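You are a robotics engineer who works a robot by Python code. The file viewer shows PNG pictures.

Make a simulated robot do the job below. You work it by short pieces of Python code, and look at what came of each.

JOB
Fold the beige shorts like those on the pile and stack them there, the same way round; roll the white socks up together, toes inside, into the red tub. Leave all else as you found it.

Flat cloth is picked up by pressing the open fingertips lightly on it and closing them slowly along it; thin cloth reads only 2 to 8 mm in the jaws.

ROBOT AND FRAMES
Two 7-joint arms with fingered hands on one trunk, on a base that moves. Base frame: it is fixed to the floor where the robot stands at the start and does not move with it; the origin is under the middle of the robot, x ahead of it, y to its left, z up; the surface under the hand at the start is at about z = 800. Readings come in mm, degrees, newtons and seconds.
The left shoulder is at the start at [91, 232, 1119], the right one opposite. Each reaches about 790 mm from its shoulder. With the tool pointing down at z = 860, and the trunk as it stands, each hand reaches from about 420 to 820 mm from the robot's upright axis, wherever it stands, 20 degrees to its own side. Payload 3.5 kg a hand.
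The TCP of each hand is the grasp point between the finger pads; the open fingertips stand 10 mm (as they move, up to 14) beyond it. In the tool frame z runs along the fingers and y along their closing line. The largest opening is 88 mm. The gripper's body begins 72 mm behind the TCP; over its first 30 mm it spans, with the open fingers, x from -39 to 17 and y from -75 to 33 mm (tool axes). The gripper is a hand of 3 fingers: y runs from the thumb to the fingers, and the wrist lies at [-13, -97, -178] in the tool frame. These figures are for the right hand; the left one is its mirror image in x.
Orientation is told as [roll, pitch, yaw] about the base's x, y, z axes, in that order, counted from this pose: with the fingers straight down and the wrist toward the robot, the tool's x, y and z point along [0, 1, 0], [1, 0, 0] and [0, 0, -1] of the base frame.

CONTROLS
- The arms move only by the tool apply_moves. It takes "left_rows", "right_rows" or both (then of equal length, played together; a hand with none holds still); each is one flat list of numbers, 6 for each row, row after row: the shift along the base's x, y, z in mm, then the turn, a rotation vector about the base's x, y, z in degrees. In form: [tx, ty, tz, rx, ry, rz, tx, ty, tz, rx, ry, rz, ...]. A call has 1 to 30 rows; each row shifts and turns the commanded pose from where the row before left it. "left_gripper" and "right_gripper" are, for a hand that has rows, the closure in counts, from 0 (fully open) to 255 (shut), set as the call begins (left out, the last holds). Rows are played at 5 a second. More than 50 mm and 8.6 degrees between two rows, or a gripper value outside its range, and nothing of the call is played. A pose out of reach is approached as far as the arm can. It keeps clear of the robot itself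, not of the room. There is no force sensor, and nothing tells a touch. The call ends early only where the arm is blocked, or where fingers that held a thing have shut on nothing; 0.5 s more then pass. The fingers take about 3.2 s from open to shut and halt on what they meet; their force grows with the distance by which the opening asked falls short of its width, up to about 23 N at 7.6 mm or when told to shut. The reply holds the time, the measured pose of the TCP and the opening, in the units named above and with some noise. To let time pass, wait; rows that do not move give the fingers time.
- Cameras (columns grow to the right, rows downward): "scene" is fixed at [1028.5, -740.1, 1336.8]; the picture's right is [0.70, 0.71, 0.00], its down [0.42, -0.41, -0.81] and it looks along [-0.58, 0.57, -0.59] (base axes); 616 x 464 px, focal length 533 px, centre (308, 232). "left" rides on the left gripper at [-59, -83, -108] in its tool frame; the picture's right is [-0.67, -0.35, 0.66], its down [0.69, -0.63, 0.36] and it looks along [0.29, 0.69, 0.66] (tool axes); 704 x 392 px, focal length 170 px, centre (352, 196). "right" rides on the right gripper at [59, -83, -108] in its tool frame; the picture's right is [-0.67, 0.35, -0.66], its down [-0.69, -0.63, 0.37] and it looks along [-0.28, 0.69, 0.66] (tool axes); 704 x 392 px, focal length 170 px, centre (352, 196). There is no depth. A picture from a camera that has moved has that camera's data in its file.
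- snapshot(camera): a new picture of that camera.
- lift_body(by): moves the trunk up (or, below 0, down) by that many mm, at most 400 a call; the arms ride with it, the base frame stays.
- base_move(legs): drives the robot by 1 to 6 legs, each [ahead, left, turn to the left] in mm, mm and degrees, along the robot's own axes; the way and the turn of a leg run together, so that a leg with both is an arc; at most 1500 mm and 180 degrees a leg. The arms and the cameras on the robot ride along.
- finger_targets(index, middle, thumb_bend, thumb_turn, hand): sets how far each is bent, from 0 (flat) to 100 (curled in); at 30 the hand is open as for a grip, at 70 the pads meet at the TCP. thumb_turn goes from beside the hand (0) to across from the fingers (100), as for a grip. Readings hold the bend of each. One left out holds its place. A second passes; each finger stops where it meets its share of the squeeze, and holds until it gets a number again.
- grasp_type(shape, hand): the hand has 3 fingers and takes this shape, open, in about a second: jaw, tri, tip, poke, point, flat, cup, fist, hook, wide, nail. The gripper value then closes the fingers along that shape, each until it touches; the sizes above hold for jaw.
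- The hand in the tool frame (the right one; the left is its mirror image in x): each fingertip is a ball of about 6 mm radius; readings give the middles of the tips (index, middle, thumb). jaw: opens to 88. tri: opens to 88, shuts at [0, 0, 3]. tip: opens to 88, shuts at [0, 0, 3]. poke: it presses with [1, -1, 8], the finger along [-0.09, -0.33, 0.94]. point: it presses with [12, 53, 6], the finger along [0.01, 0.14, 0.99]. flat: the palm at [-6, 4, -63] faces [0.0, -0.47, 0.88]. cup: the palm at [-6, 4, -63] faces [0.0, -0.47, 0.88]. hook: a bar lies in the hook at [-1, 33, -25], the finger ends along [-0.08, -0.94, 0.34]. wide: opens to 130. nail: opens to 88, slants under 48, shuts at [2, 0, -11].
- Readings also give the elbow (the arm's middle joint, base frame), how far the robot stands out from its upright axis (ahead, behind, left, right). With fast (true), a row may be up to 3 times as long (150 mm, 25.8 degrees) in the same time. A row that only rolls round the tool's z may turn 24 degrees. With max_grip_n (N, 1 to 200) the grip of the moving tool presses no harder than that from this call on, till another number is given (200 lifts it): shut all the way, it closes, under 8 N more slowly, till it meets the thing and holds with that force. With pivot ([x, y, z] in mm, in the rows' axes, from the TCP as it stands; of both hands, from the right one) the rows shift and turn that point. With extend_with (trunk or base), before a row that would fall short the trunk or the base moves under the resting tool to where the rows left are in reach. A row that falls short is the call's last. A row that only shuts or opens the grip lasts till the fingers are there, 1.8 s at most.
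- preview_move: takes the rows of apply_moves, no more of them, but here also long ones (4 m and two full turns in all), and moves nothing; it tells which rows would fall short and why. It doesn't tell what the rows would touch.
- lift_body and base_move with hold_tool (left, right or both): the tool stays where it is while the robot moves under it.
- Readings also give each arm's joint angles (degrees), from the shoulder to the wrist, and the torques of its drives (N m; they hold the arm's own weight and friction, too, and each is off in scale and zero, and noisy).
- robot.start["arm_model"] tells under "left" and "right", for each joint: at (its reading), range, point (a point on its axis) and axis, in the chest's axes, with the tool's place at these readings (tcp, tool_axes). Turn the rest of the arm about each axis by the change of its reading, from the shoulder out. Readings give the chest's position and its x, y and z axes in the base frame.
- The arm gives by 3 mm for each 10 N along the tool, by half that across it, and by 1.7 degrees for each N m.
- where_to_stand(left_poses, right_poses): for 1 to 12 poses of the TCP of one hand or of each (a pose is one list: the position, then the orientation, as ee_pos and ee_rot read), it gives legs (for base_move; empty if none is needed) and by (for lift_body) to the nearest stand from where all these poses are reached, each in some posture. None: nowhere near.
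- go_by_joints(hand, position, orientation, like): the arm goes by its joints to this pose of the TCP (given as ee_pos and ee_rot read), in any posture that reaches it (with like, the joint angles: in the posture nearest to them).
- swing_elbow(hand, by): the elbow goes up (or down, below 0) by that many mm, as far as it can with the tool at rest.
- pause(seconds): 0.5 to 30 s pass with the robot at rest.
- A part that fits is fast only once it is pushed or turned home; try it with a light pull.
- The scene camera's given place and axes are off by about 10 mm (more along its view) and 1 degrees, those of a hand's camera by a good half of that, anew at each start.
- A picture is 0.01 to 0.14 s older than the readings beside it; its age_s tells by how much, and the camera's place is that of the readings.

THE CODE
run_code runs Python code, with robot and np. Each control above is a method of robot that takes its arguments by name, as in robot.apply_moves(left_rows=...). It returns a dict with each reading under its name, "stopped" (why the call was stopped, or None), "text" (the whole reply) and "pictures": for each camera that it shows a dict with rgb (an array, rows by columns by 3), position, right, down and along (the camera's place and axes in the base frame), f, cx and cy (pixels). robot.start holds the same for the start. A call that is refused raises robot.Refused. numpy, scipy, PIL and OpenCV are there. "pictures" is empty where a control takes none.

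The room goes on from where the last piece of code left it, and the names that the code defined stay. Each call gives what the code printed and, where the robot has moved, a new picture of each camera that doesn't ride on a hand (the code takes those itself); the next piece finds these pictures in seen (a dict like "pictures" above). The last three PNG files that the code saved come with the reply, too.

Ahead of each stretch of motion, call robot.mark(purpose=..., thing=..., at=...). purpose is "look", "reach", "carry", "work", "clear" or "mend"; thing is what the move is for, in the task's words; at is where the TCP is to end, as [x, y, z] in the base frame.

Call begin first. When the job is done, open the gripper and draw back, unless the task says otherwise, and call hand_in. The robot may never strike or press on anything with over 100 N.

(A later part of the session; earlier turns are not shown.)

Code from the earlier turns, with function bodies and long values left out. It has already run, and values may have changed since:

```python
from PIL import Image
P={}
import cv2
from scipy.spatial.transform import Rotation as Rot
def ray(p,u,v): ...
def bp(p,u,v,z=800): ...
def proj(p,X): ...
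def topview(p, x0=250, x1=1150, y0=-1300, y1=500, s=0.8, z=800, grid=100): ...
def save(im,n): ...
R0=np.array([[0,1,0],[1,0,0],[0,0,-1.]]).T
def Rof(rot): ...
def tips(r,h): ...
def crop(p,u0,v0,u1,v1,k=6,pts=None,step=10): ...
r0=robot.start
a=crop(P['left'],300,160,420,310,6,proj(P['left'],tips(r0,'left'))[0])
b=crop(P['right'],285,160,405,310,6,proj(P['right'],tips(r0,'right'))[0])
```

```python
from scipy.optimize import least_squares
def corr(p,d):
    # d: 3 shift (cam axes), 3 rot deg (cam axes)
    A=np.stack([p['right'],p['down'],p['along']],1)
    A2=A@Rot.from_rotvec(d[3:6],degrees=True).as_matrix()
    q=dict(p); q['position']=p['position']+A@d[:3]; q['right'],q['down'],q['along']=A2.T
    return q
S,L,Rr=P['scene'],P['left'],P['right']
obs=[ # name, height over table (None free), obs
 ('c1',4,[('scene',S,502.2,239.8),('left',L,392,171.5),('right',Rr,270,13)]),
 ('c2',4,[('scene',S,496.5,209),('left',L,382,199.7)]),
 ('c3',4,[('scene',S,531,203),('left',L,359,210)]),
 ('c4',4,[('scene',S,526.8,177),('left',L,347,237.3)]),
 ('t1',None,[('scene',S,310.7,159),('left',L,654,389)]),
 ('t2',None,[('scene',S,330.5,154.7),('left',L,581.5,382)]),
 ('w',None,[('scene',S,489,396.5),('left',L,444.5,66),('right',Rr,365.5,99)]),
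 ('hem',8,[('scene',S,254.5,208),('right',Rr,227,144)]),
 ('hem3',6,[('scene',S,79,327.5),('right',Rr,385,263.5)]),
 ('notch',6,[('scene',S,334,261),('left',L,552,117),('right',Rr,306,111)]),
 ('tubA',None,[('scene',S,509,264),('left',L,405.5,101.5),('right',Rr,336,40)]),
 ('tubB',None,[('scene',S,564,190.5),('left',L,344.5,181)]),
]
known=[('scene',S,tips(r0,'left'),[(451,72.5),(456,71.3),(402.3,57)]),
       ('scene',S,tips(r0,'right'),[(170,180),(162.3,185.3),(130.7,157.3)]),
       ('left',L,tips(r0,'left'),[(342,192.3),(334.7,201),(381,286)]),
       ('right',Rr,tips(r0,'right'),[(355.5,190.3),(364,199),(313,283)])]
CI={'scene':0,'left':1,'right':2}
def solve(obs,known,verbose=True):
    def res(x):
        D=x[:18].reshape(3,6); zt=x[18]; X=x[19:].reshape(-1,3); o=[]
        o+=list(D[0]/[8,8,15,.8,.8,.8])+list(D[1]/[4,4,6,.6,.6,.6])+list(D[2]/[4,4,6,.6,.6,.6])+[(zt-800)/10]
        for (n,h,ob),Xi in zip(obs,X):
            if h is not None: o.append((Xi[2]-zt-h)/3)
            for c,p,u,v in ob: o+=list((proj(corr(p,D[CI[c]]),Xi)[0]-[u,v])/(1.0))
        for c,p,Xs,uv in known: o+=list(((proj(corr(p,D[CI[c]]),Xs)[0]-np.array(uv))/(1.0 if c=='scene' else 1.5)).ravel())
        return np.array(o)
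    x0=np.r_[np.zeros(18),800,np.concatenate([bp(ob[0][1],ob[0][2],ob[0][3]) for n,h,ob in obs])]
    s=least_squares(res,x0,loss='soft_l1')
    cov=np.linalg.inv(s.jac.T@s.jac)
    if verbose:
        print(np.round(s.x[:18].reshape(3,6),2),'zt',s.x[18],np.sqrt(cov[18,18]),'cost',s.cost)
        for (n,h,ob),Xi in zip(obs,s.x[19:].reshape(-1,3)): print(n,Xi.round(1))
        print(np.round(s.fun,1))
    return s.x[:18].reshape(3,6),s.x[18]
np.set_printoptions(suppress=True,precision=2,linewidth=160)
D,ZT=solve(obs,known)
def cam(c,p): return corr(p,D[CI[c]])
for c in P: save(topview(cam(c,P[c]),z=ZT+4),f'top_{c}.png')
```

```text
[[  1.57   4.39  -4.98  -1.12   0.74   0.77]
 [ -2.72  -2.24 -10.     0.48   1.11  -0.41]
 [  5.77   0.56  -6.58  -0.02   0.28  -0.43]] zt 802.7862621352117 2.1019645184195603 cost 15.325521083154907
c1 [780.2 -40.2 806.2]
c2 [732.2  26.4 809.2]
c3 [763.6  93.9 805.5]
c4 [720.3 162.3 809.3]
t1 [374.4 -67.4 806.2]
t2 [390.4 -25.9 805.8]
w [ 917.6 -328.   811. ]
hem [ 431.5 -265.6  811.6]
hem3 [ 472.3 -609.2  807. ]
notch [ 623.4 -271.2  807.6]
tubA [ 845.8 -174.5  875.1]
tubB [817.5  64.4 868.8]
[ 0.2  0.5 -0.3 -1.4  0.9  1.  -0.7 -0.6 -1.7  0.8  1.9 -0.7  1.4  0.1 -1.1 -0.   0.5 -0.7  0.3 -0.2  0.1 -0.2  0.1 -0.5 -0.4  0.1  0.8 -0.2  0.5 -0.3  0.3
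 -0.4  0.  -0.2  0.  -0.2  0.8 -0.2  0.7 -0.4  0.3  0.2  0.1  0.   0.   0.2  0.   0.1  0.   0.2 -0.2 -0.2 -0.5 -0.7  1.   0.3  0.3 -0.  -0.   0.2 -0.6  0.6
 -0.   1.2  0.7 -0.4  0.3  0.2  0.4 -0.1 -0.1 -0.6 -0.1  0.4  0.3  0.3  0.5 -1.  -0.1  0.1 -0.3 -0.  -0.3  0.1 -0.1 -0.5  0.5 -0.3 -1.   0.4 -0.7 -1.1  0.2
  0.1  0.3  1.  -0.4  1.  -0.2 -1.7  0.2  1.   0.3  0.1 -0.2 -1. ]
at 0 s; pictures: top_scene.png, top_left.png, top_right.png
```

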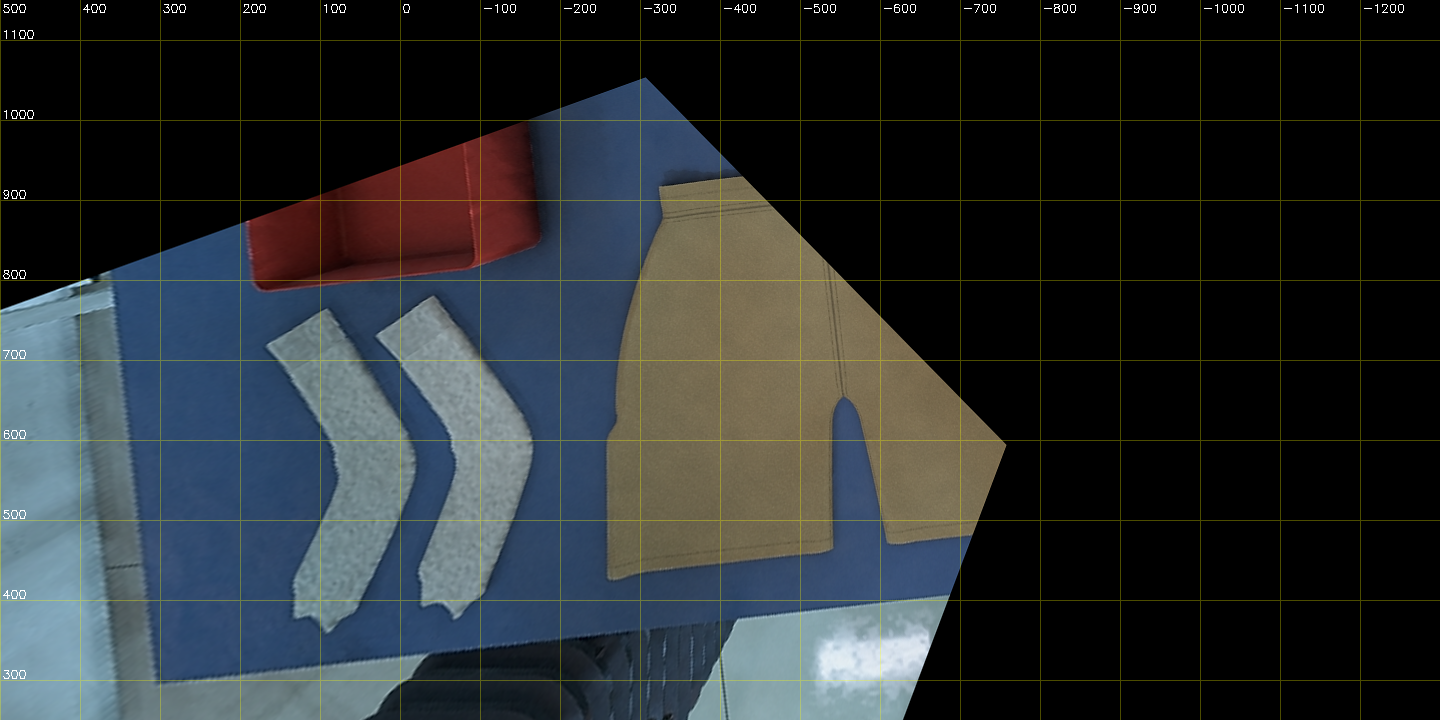

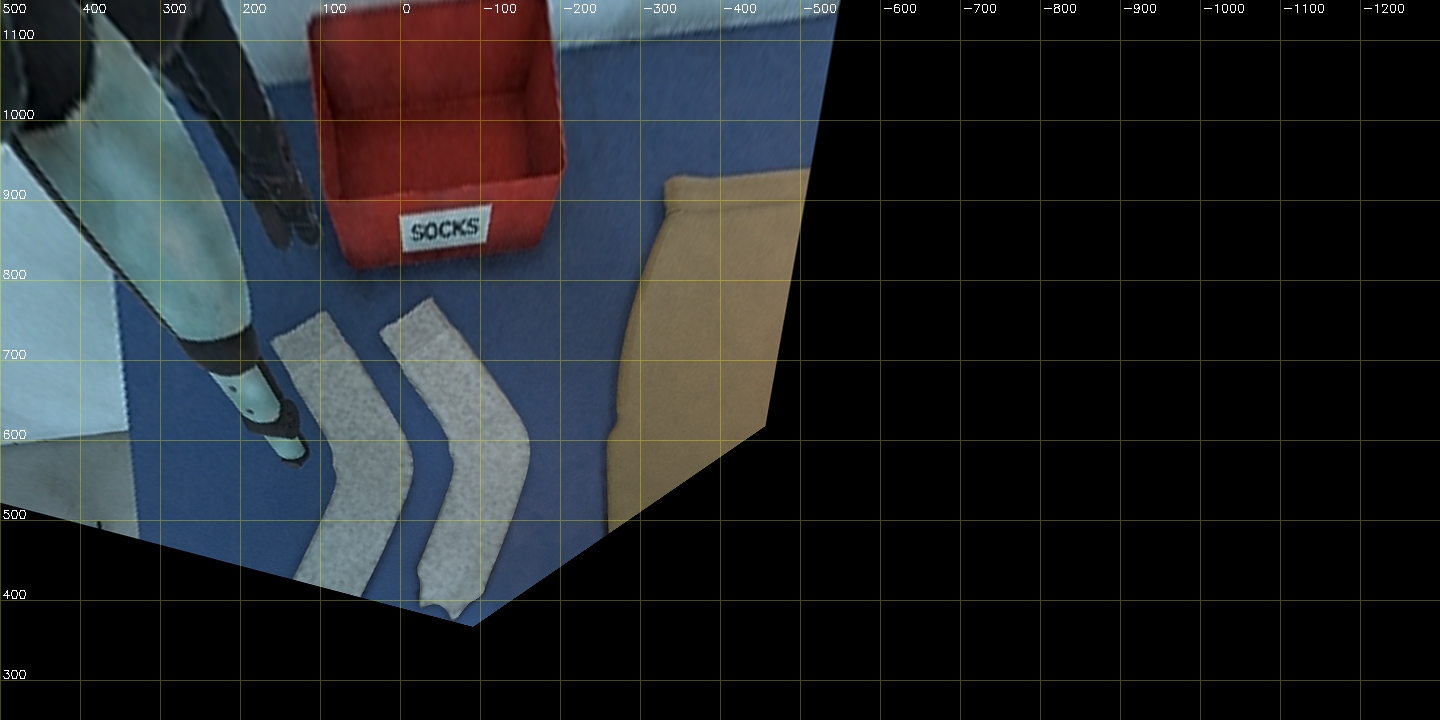

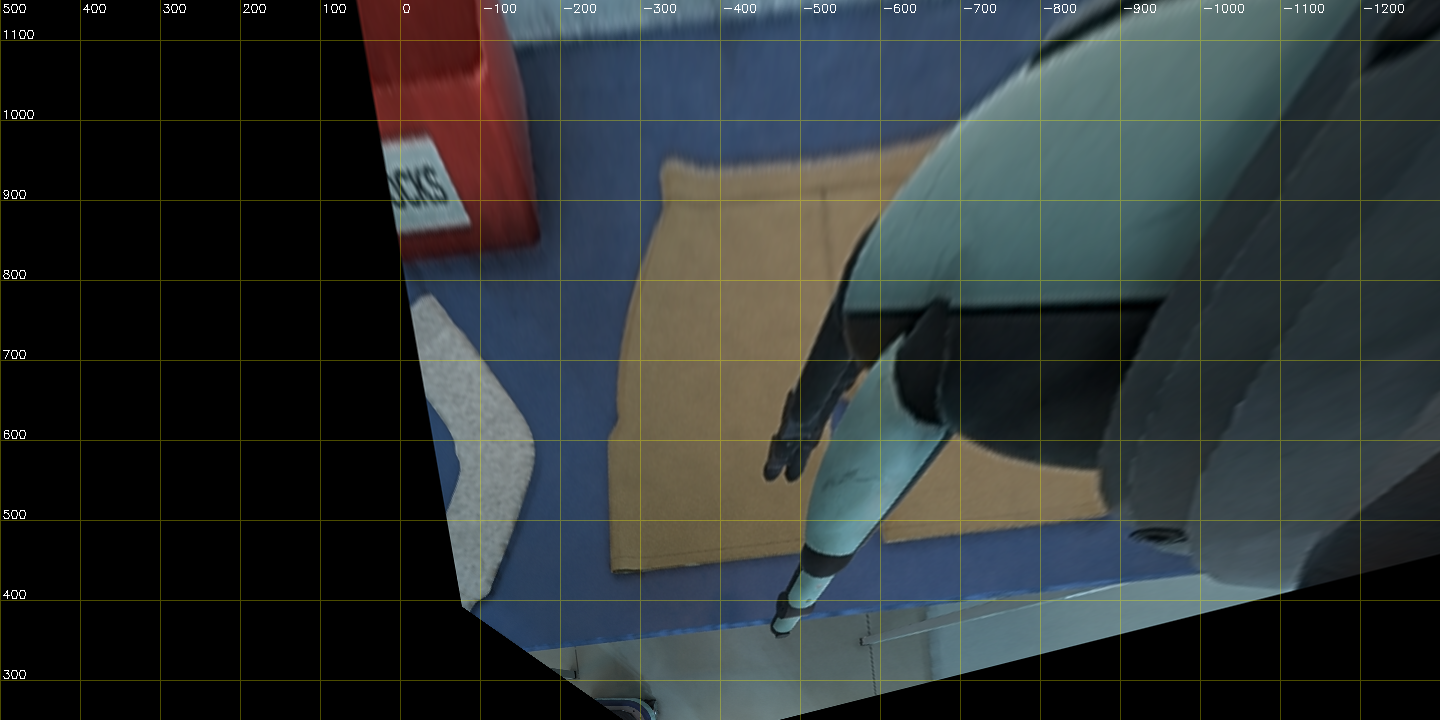

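```python
from scipy.spatial.transform import Slerp
TH=6.3
RT=Rot.from_euler('z',TH,degrees=True).as_matrix()
def W(a,b,z): return RT@np.array([a,b,z],float)     # table frame -> base frame
def T(X): return np.asarray(X,float)@RT
def eul(R): return Rot.from_matrix(R@R0.T).as_euler('xyz',degrees=True)
cmd={}
last=robot.start
def sync(r,hs=('left','right')):
    for h in hs: cmd[h]=(np.array(r[h+'_ee_pos'],float),Rof(r[h+'_ee_rot']))
sync(last)
def seg(p0,Ra,p1,Rb,n,ease=False):
    s=Slerp([0,1],Rot.from_matrix([Ra,Rb])); t=np.arange(1,n+1)/n
    if ease: t=0.5*t+0.5*(t*t*(3-2*t))
    return [(p0+(p1-p0)*k,s(min(k,1)).as_matrix()) for k in t]
def nrows(p0,Ra,p1,Rb,v=40,w=7):
    return max(1,int(np.ceil(max(np.linalg.norm(p1-p0)/v,np.degrees(Rot.from_matrix(Rb@Ra.T).magnitude())/w))))
def rows(h,poses,start=None):
    p,R=start or cmd[h]; o=[]
    for q,Q in poses:
        o+=list(q-p)+list(Rot.from_matrix(Q@R.T).as_rotvec(degrees=True)); p,R=q,Q
    return [float(x) for x in o]
def show(r,keys=('ee_pos','ee_rot','finger_gap')):
    print('t',r.get('time_s'),'stopped',r.get('stopped'),'base',r.get('robot x, y, heading'))
    for h in ('left','right'):
        print(' ',h,[r.get(h+'_'+k) for k in keys],'T',T(r[h+'_ee_pos']).round(1),'err',(np.array(r[h+'_ee_pos'])-cmd[h][0]).round(1),'elbow',r.get(h+'_elbow'))
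def play(left=None,right=None,quiet=False,**kw):
    global last
    a={}
    if left is not None: a['left_rows']=rows('left',left)
    if right is not None: a['right_rows']=rows('right',right)
    r=robot.apply_moves(**a,**kw); last=r
    if left is not None: cmd['left']=left[-1]
    if right is not None: cmd['right']=right[-1]
    if not quiet or r['stopped']: show(r)
    if r['stopped']: print(r['text'])
    return r
def prev(left=None,right=None):
    a={}
    if left is not None: a['left_rows']=rows('left',left)
    if right is not None: a['right_rows']=rows('right',right)
    r=robot.preview_move(**a); print(r['text']); return r
def line(h,p,R,n=None,v=40,w=7,ease=False,start=None):
    p0,Ra=start or cmd[h]; p=np.asarray(p,float)
    return seg(p0,Ra,p,R,n or nrows(p0,Ra,p,R,v,w),ease)
def snap(c):
    return cam(c,robot.snapshot(camera=c)['pictures'][c])
for z in (0,60,120): print(z,bp(cam('right',P['right']),117,278,z),bp(cam('right',P['right']),95,265,z),bp(cam('right',P['right']),357,328,z),bp(cam('right',P['right']),30,168,z))
r=prev(right=line('right',[480,-480,1080],Rof([0,0,-70])))
print(r.keys())
save(topview(cam('right',P['right']),x0=-600,x1=1200,y0=-2500,y1=500,s=.4,z=0,grid=200),'a.png')
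save(topview(cam('scene',P['scene']),x0=-1000,x1=800,y0=-1500,y1=1500,s=.4,z=0,grid=200),'b.png')
```

```text
0 [ 232.14 -179.1     0.  ] [ 235.4  -104.16    0.  ] [  536.22 -1317.88     0.  ] [363.4  257.05   0.  ]
60 [ 235.37 -189.46   60.  ] [ 238.44 -118.82   60.  ] [  522.03 -1262.99    60.  ] [359.12 221.69  60.  ]
120 [ 238.61 -199.83  120.  ] [ 241.49 -133.49  120.  ] [  507.84 -1208.09   120.  ] [354.83 186.33 120.  ]
every row is in reach
right fingertips at the last pose, as now bent (base frame): [[500.0, -523.0, 1079.0], [487.0, -529.0, 1078.0], [461.0, -432.0, 1080.0]]
dict_keys(['stopped', 'text', 'every row is in reach', 'right fingertips at the last pose, as now bent (base frame)', 'pictures'])
at 0 s; pictures: scene, a.png, b.png
```

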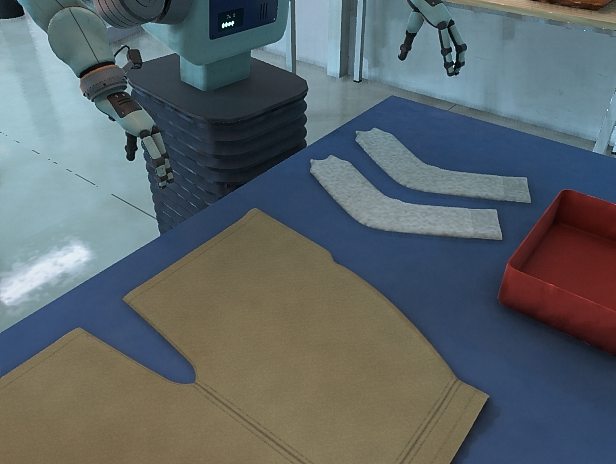

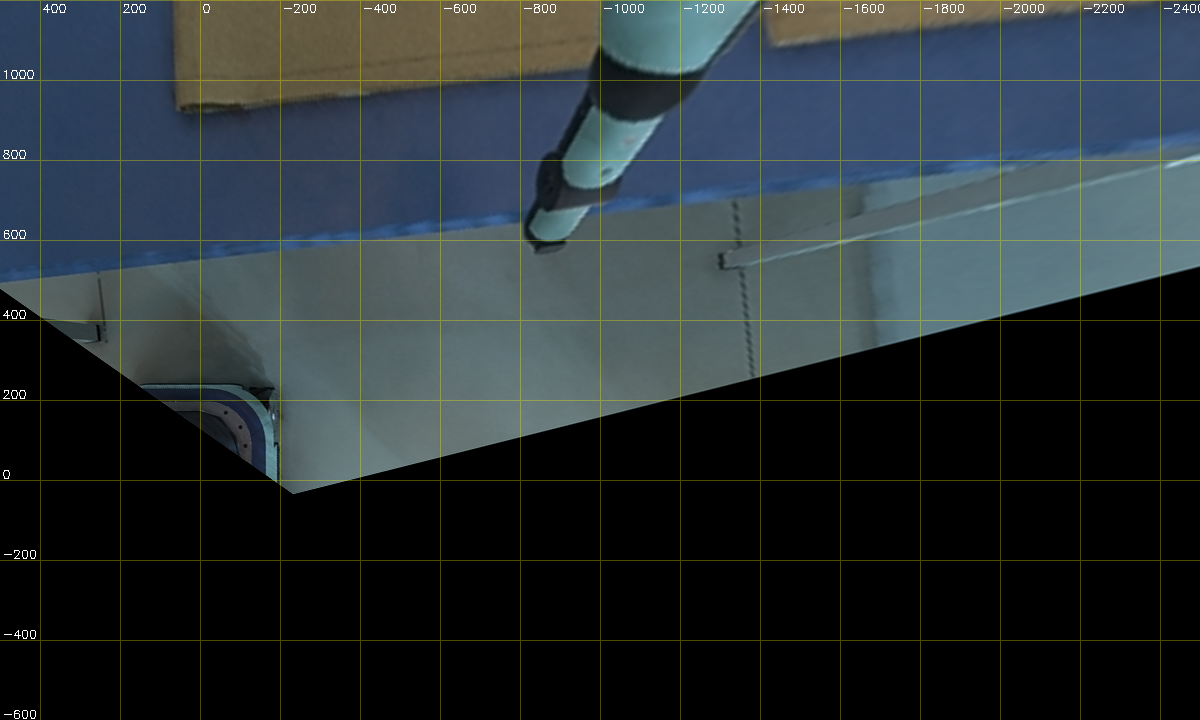

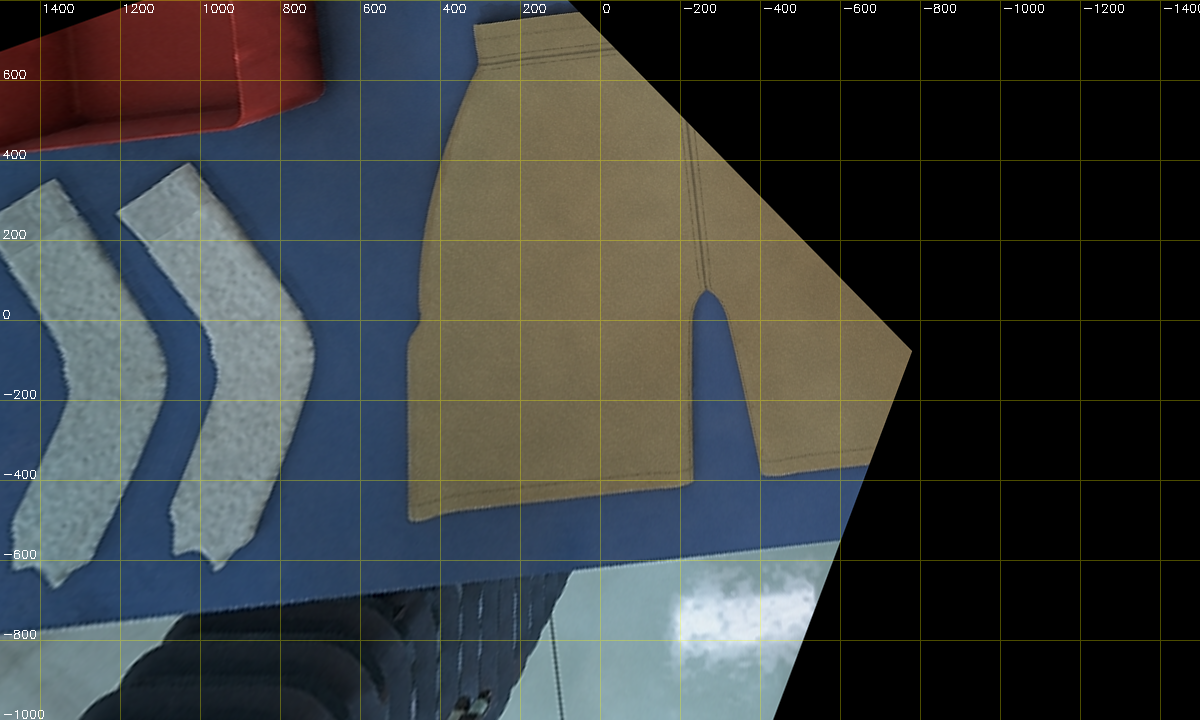

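```python
robot.mark(purpose='look',thing='the pile of folded shorts',at=[480,-480,1080])
r=play(right=line('right',[480,-480,1080],Rof([0,0,-70]),ease=True,w=6.5))
p1=snap('right')
def big(p,n,k=2): save(cv2.resize(p['rgb'],None,fx=k,fy=k,interpolation=cv2.INTER_CUBIC),n)
big(p1,'a.png'); save(topview(p1,y0=-1500,y1=-100,s=1,x1=1250,x0=350,z=ZT+4),'b.png')
```

```text
t 3.4 stopped None base [-0.3, -0.5, 0.2]
  left [[560.6, 18.8, 1025.2], [0.1, 0.1, 0.0], 87.6] T [ 559.3  -42.8 1025.2] err [ 0.1  0.  -0.2] elbow [372.0, 306.0, 1202.0]
  right [[479.1, -478.5, 1081.7], [0.0, 0.0, -69.8], 87.6] T [ 423.7 -528.2 1081.7] err [-0.9  1.5  1.7] elbow [150.0, -435.0, 1314.0]
at 3 s; pictures: scene, a.png, b.png
```

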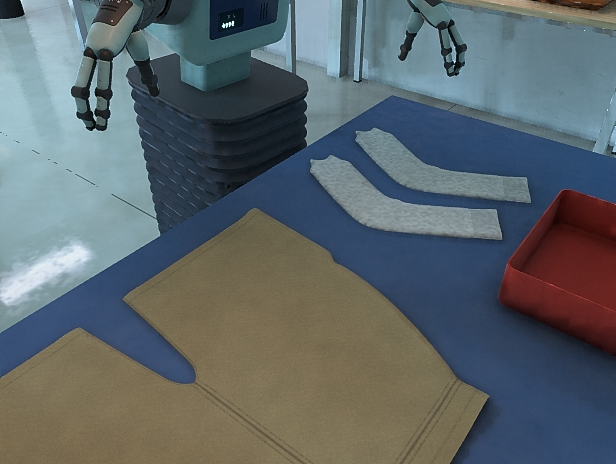

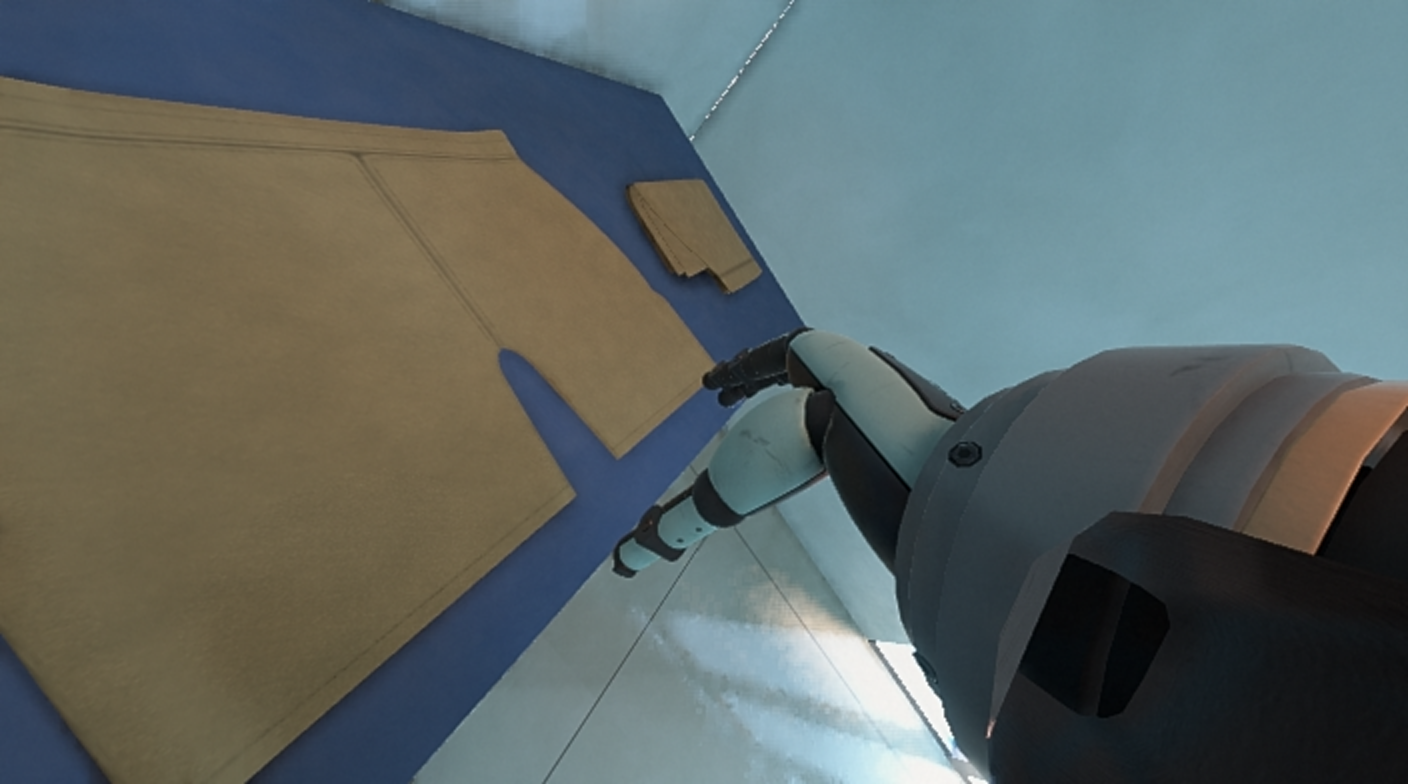

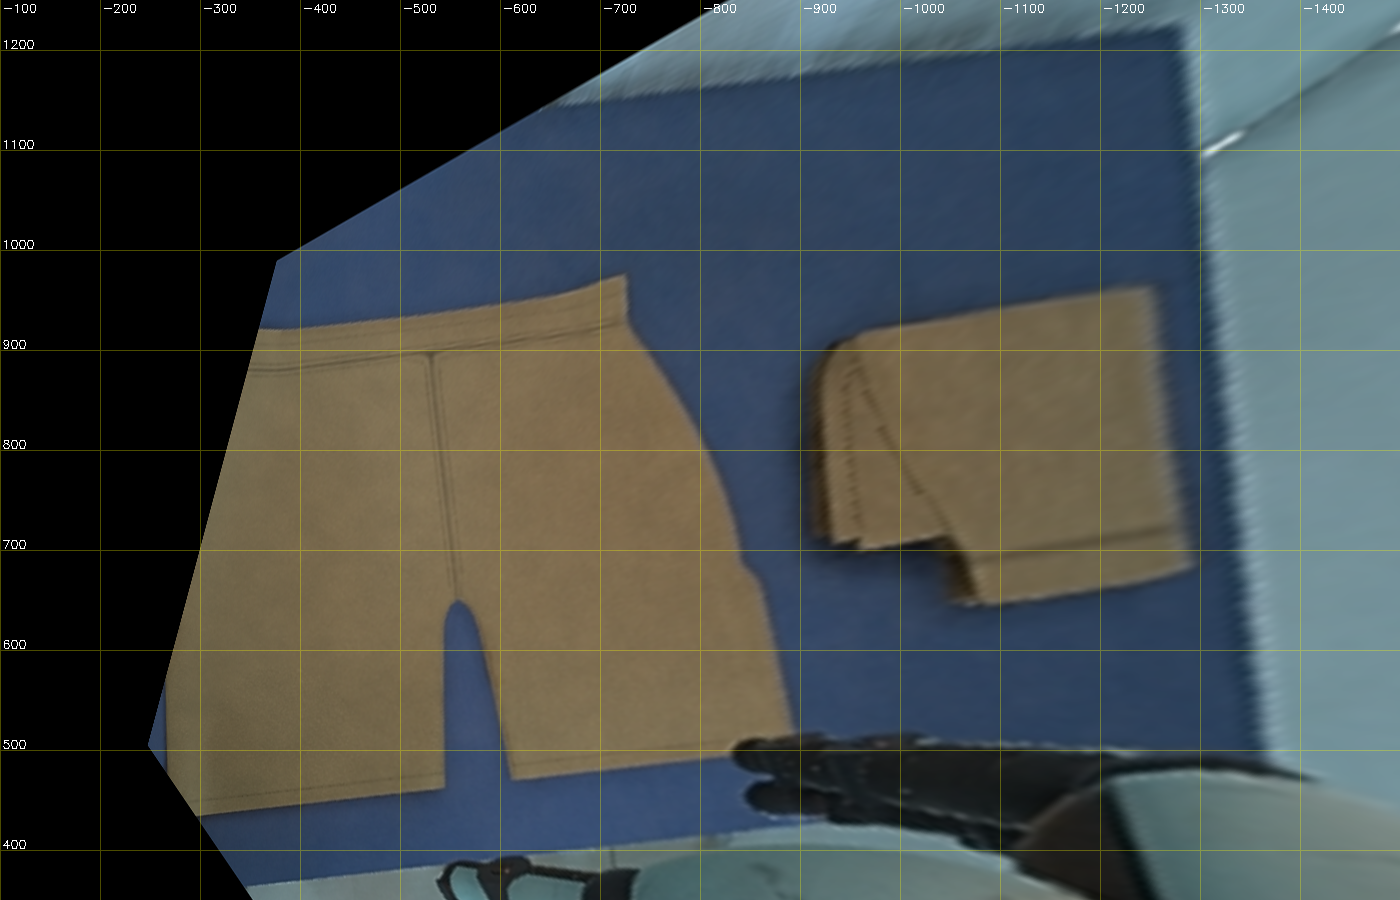

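```python
def tv(p,a0,a1,b0,b1,s=2,z=807,grid=50,pts=None):
    q=dict(p)
    for k in ('position','right','down','along'): q[k]=T(p[k])
    im=topview(q,a0,a1,b0,b1,s,z,grid)
    if pts is not None:
        for a,b in pts: cv2.circle(im,(int((b1-b)*s),int((a1-a)*s)),3,(255,0,0),-1)
    return im
save(tv(p1,330,950,-1000,-270,1.8),'a.png')
save(crop(p1,290,70,400,165,10),'b.png')
save(tv(snap('scene'),330,950,-1000,-270,1.8),'c.png')
```

```text
at 3 s; pictures: a.png, b.png, c.png
```

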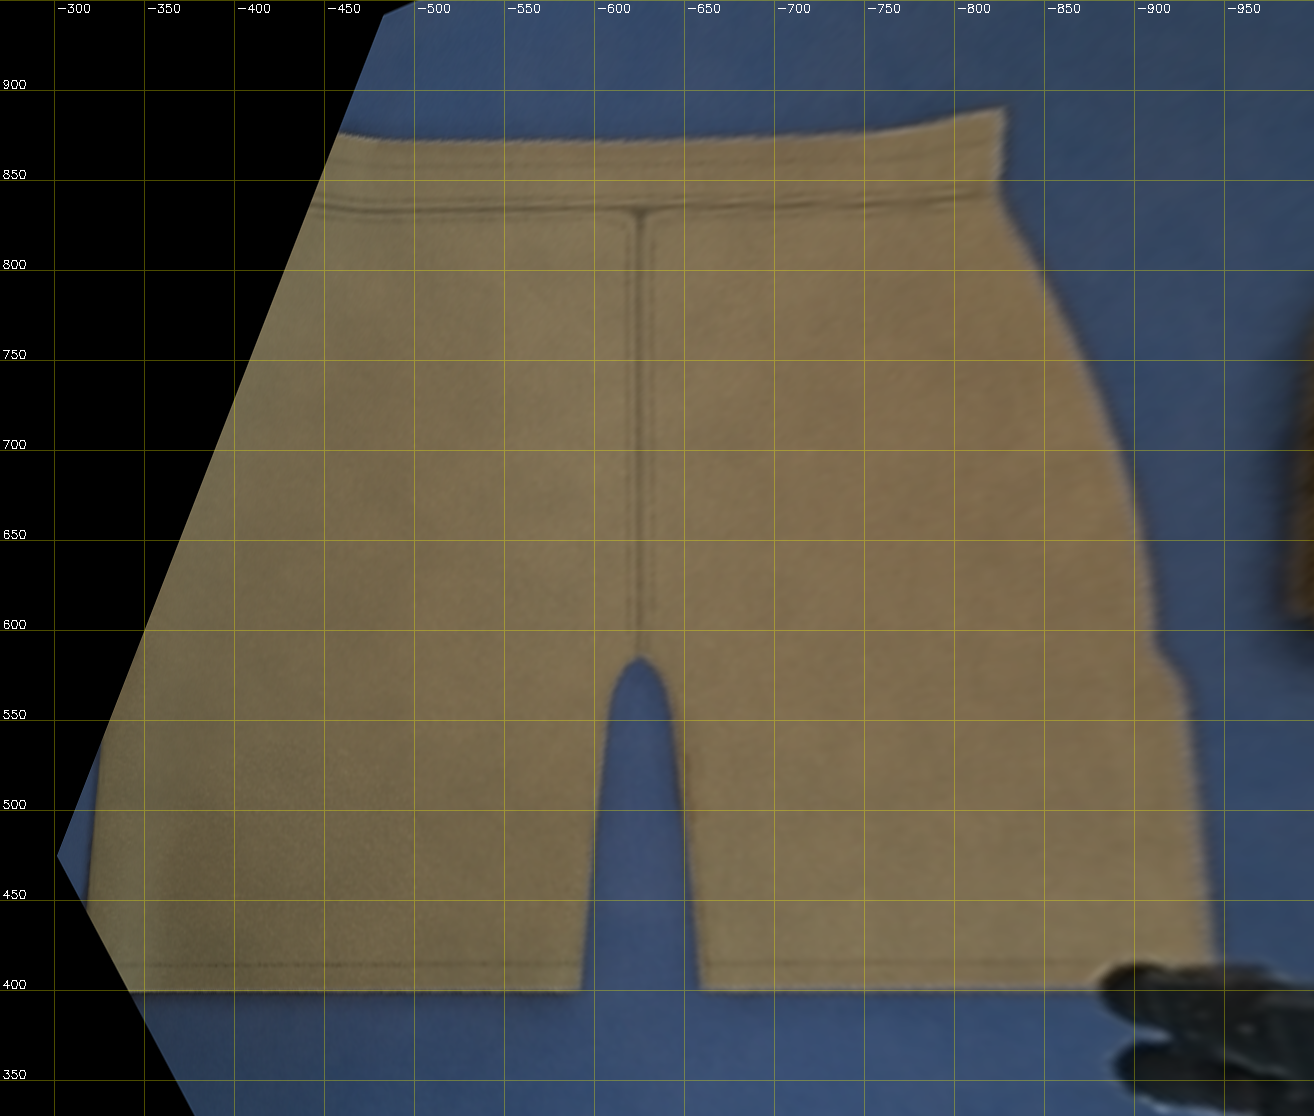

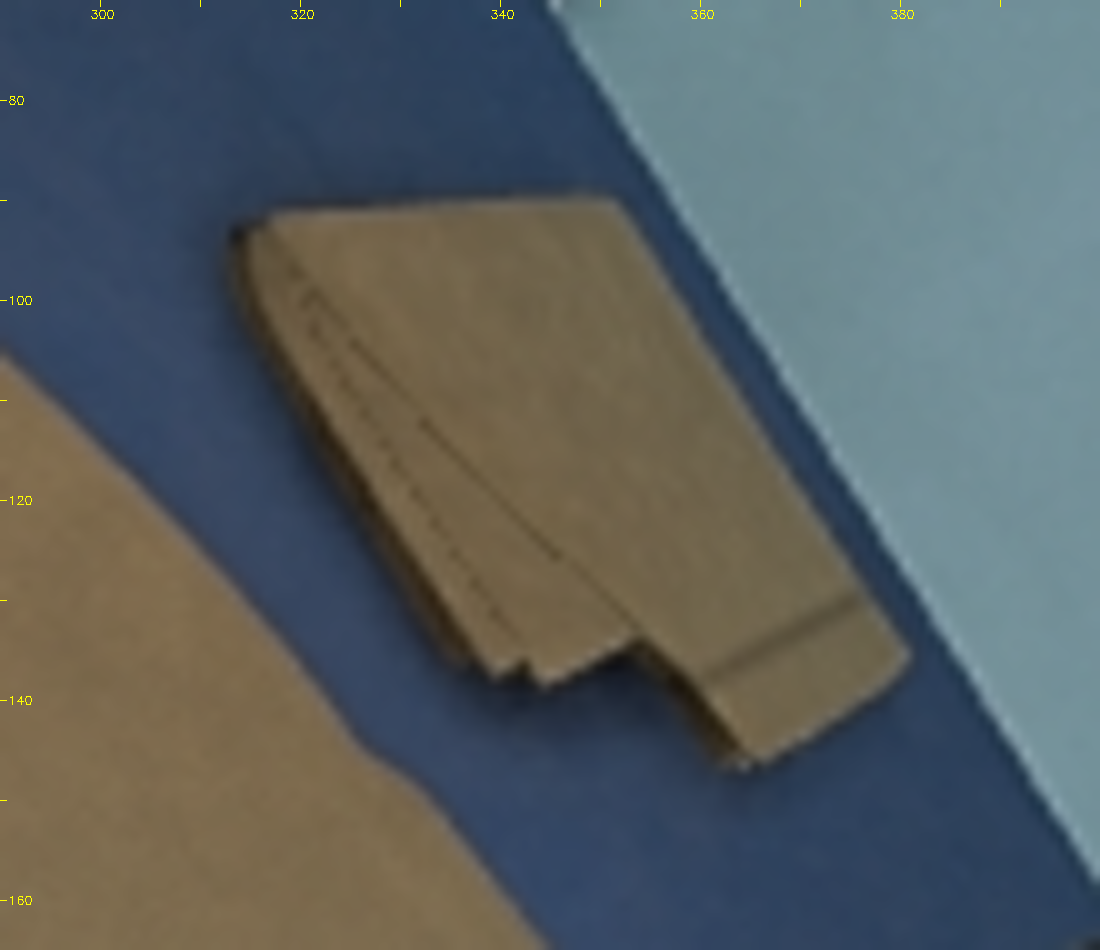

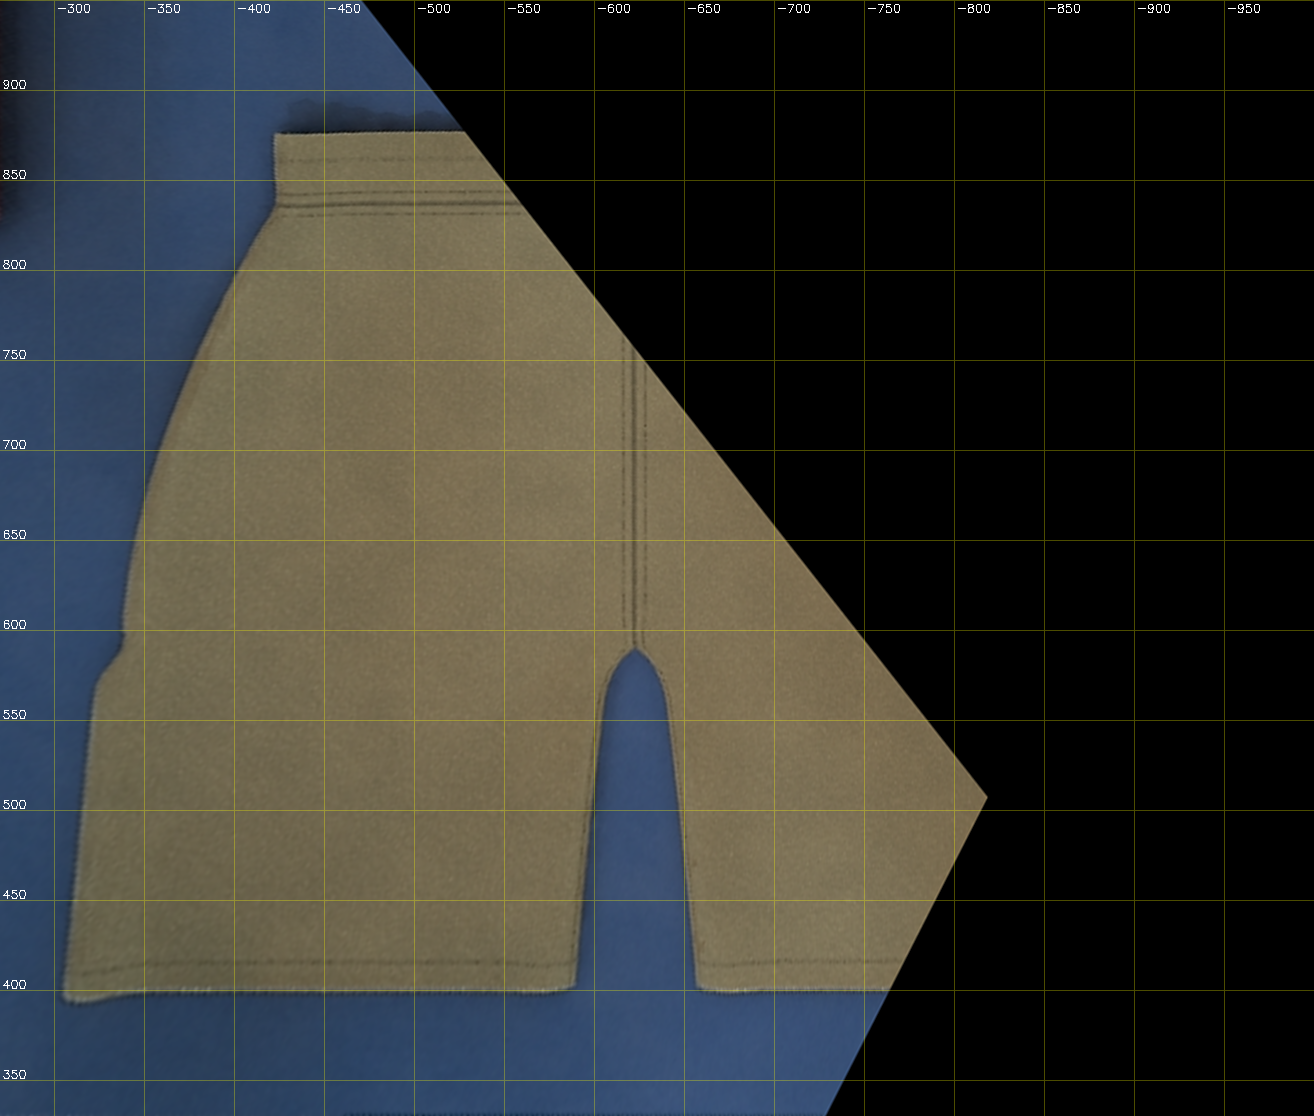

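```python
S1=snap('scene')
def box(x0,x1,y0,y1,z): return [[x0,y0,z],[x1,y0,z],[x1,y1,z],[x0,y1,z]]
for z in (700,740,780,820,860):
    print(z,[bp(S1,u,v,z)[:2].round(0) for u,v in [(128,76),(160,97),(190,114),(215,120),(240,113),(280,98),(307,86),(290,72)]])
save(crop(S1,110,0,330,250,4),'a.png')
AM=robot.start['arm_model']
def fk(h,q):
    m=AM[h]; R=np.eye(3); t=np.zeros(3); pts=[];axs=[]
    for i in range(7):
        p=np.array(m['point'][i]); a=np.array(m['axis'][i]); a=a/np.linalg.norm(a)
        pts.append(R@p+t); axs.append(R@a)
        Ri=Rot.from_rotvec(a*np.radians(q[i]-m['at'][i])).as_matrix()
        t=t+R@(p-Ri@p); R=R@Ri
    return R@np.array(m['tcp'])+t, R@np.array(m['tool_axes']).T, np.array(pts), np.array(axs)
C0=np.array(r0['chest position']); CA=np.array(r0['chest axes']).T
print(last['chest position'],last['chest axes'],last['right_joint angles'],last['trunk travel left (down, up)'])
p,R,pts,_=fk('right',last['right_joint angles']); print(np.array(last['chest position'])+np.array(last['chest axes']).T@p, eul(np.array(last['chest axes']).T@R)); print(C0+pts@CA.T)
def TR(yaw=0,roll=0,pitch=0):
    # table-frame orientation: yaw about z first, then pitch about b, then roll about a
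    return RT@Rot.from_euler('x',roll,degrees=True).as_matrix()@Rot.from_euler('y',pitch,degrees=True).as_matrix()@Rot.from_euler('z',yaw,degrees=True).as_matrix()@R0
def pose(p,R): return [float(x) for x in p]+[float(x) for x in eul(R)]
for nm,l,rr in [('L near R far',[pose(W(440,-915,812),TR(-90)),pose(W(440,-623,1060),TR(-90)),pose(W(440,-330,825),TR(-90))],[pose(W(840,-810,812),TR(90,0,-30)),pose(W(840,-623,980),TR(90,0,-30)),pose(W(840,-435,825),TR(90,0,-30))]),
                ('L far R near',[pose(W(840,-810,812),TR(-90,0,-30)),pose(W(840,-623,980),TR(-90,0,-30)),pose(W(840,-435,825),TR(-90,0,-30))],[pose(W(440,-915,812),TR(90)),pose(W(440,-623,1060),TR(90)),pose(W(440,-330,825),TR(90))])]:
    print(nm,robot.where_to_stand(left_poses=l,right_poses=rr)['text'])
```

```text
700 [array([-564.,   45.]), array([-343.,   22.]), array([-180.,   15.]), array([-98.,  40.]), array([-84., 117.]), array([-80., 267.]), array([-88., 389.]), array([-212.,  435.])]
740 [array([-463.,   -5.]), array([-256.,  -26.]), array([-103.,  -33.]), array([-27.,  -9.]), array([-14.,  63.]), array([-10., 203.]), array([-17., 318.]), array([-134.,  361.])]
780 [array([-363.,  -54.]), array([-170.,  -74.]), array([-27., -81.]), array([ 44., -59.]), array([56.,  9.]), array([ 60., 140.]), array([ 53., 246.]), array([-55., 287.])]
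820 [array([-262., -104.]), array([ -83., -122.]), array([  49., -128.]), array([ 115., -108.]), array([127., -45.]), array([130.,  76.]), array([124., 175.]), array([ 23., 213.])]
860 [array([-162., -154.]), array([   4., -170.]), array([ 126., -176.]), array([ 186., -157.]), array([ 197., -100.]), array([200.,  13.]), array([194., 104.]), array([101., 139.])]
[32.2, -1.2, 1103.8] [[0.9805, 0.0002, -0.1967], [0.0, 1.0, 0.0011], [0.1967, -0.001, 0.9805]] [-4.3, 139.0, 10.8, 98.7, 123.7, -88.1, 119.1] [-184.0, 271.0]
[ 475.89 -477.43 1085.08] [  0.13  -0.19 -69.76]
[[  67.47 -172.99 1097.65]
 [  66.02 -240.38 1097.95]
 [  82.66 -299.69 1164.12]
 [ 149.87 -434.56 1314.19]
 [ 245.71 -432.86 1311.65]
 [ 429.16 -390.69 1263.2 ]
 [ 440.78 -421.8  1219.39]]
L near R far legs: None
by: None
L far R near legs: None
by: None
at 3 s; pictures: scene, a.png
```

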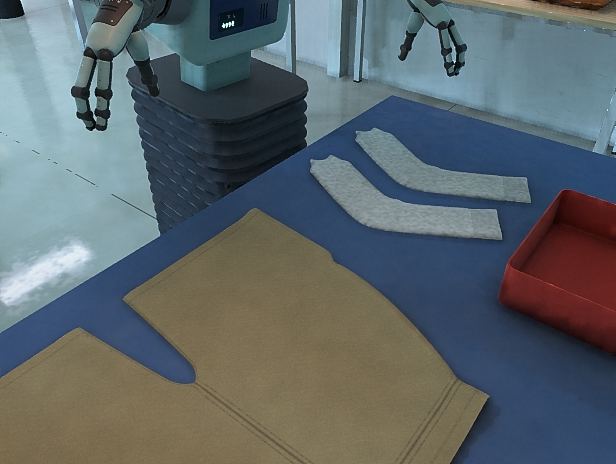

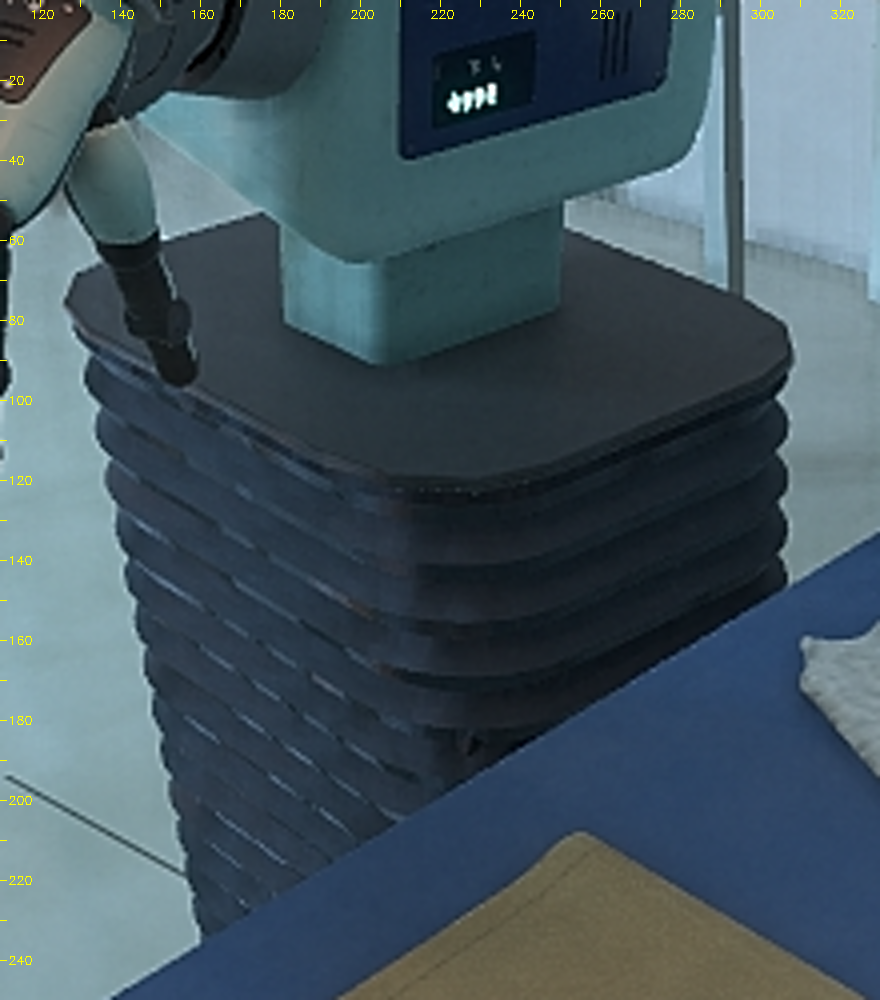

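```python
import time
def rodr(a,t):
    K=np.array([[0,-a[2],a[1]],[a[2],0,-a[0]],[-a[1],a[0],0]]); return np.eye(3)+np.sin(t)*K+(1-np.cos(t))*K@K
MM={h:dict(P=np.array(AM[h]['point']),A=np.array(AM[h]['axis'])/np.linalg.norm(AM[h]['axis'],axis=1)[:,None],at=np.array(AM[h]['at']),rg=np.array(AM[h]['range']),tcp=np.array(AM[h]['tcp']),ta=np.array(AM[h]['tool_axes']).T) for h in ('left','right')}
def fk(h,q):
    m=MM[h]; R=np.eye(3); t=np.zeros(3); pts=np.zeros((7,3));axs=np.zeros((7,3)); dq=np.radians(q-m['at'])
    for i in range(7):
        p=m['P'][i]; a=m['A'][i]; pts[i]=R@p+t; axs[i]=R@a
        Ri=rodr(a,dq[i]); t=t+R@(p-Ri@p); R=R@Ri
    return R@m['tcp']+t,R@m['ta'],pts,axs
def logR(R):
    v=np.array([R[2,1]-R[1,2],R[0,2]-R[2,0],R[1,0]-R[0,1]])/2; s=np.linalg.norm(v); c=(np.trace(R)-1)/2
    return v if s<1e-8 else v/s*np.arctan2(s,c)
def chest(st):
    a,b,hd,dz=st; Rb=RT@Rot.from_euler('z',hd,degrees=True).as_matrix()
    return W(a,b,dz)+Rb@C0, Rb@CA
def ik(h,p,R,st,q0,it=40):
    c,A=chest(st); pc=A.T@(p-c); Rc=A.T@R; q=np.array(q0,float); rg=MM[h]['rg']; lo=rg[:,0]+3; hi=rg[:,1]-3
    for k in range(it):
        x,Rx,pts,axs=fk(h,q); e=np.r_[pc-x,200*logR(Rc@Rx.T)]
        if np.linalg.norm(e)<.5: break
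        J=np.r_[np.cross(axs,x-pts).T,200*axs.T]
        en=e*min(1,60/np.linalg.norm(e))
        w=np.ones(7)
        for _ in range(3):
            Jw=J*w; d=np.degrees(w*(Jw.T@np.linalg.solve(Jw@Jw.T+100*np.eye(6),en)))
            bad=((q+d<lo)|(q+d>hi))&(w>0.1)
            if not bad.any(): break
            w[bad]=0.05
        q=np.clip(q+d,lo,hi)
    return q,np.linalg.norm(e),c+pts@A.T
rng=np.random.default_rng(0)
def ikany(h,p,R,st,n=6):
    best=None
    for k in range(n):
        q0=MM[h]['at'] if k==0 else rng.uniform(MM[h]['rg'][:,0]*.8,MM[h]['rg'][:,1]*.8)
        s=ik(h,p,R,st,q0,60)
        if best is None or s[1]<best[1]: best=s
        if s[1]<1: break
    return best
def follow(h,poses,st,q0):
    out=[];q=q0
    for p,R in poses:
        q,e,pts=ik(h,p,R,st,q); out.append((q,e,pts))
    return out
t=time.time()
for st in [(115,-623,0,0),(115,-623,0,-100),(115,-560,0,-100),(110,-700,15,-100),(110,-550,-15,-100)]:
    print(st)
    for h in ('left','right'):
        y=-90 if h=='left' else 90
        far=[(W(840,-810,812),TR(y,0,-30)),(W(840,-623,980),TR(y,0,-30)),(W(840,-435,825),TR(y,0,-30))]
        near=[(W(440,-915,812),TR(y)),(W(440,-623,1060),TR(y)),(W(440,-330,825),TR(y))]
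        print(' ',h,'far',[round(ikany(h,p,R,st,3)[1]) for p,R in far],'near',[round(ikany(h,p,R,st,3)[1]) for p,R in near])
print(time.time()-t)
```

```text
(115, -623, 0, 0)
  left far [59, 0, 0] near [0, 0, 0]
  right far [0, 0, 57] near [0, 43, 0]
(115, -623, 0, -100)
  left far [44, 0, 0] near [0, 0, 0]
  right far [0, 0, 44] near [0, 0, 24]
(115, -560, 0, -100)
  left far [73, 10, 0] near [0, 0, 0]
  right far [0, 0, 20] near [0, 0, 0]
(110, -700, 15, -100)
  left far [72, 37, 33] near [0, 0, 0]
  right far [0, 0, 29] near [0, 31, 321]
(110, -550, -15, -100)
  left far [27, 0, 0] near [0, 0, 0]
  right far [37, 37, 72] near [0, 77, 0]
0.9948441982269287
at 3 s; pictures: none, as the robot has not moved
```

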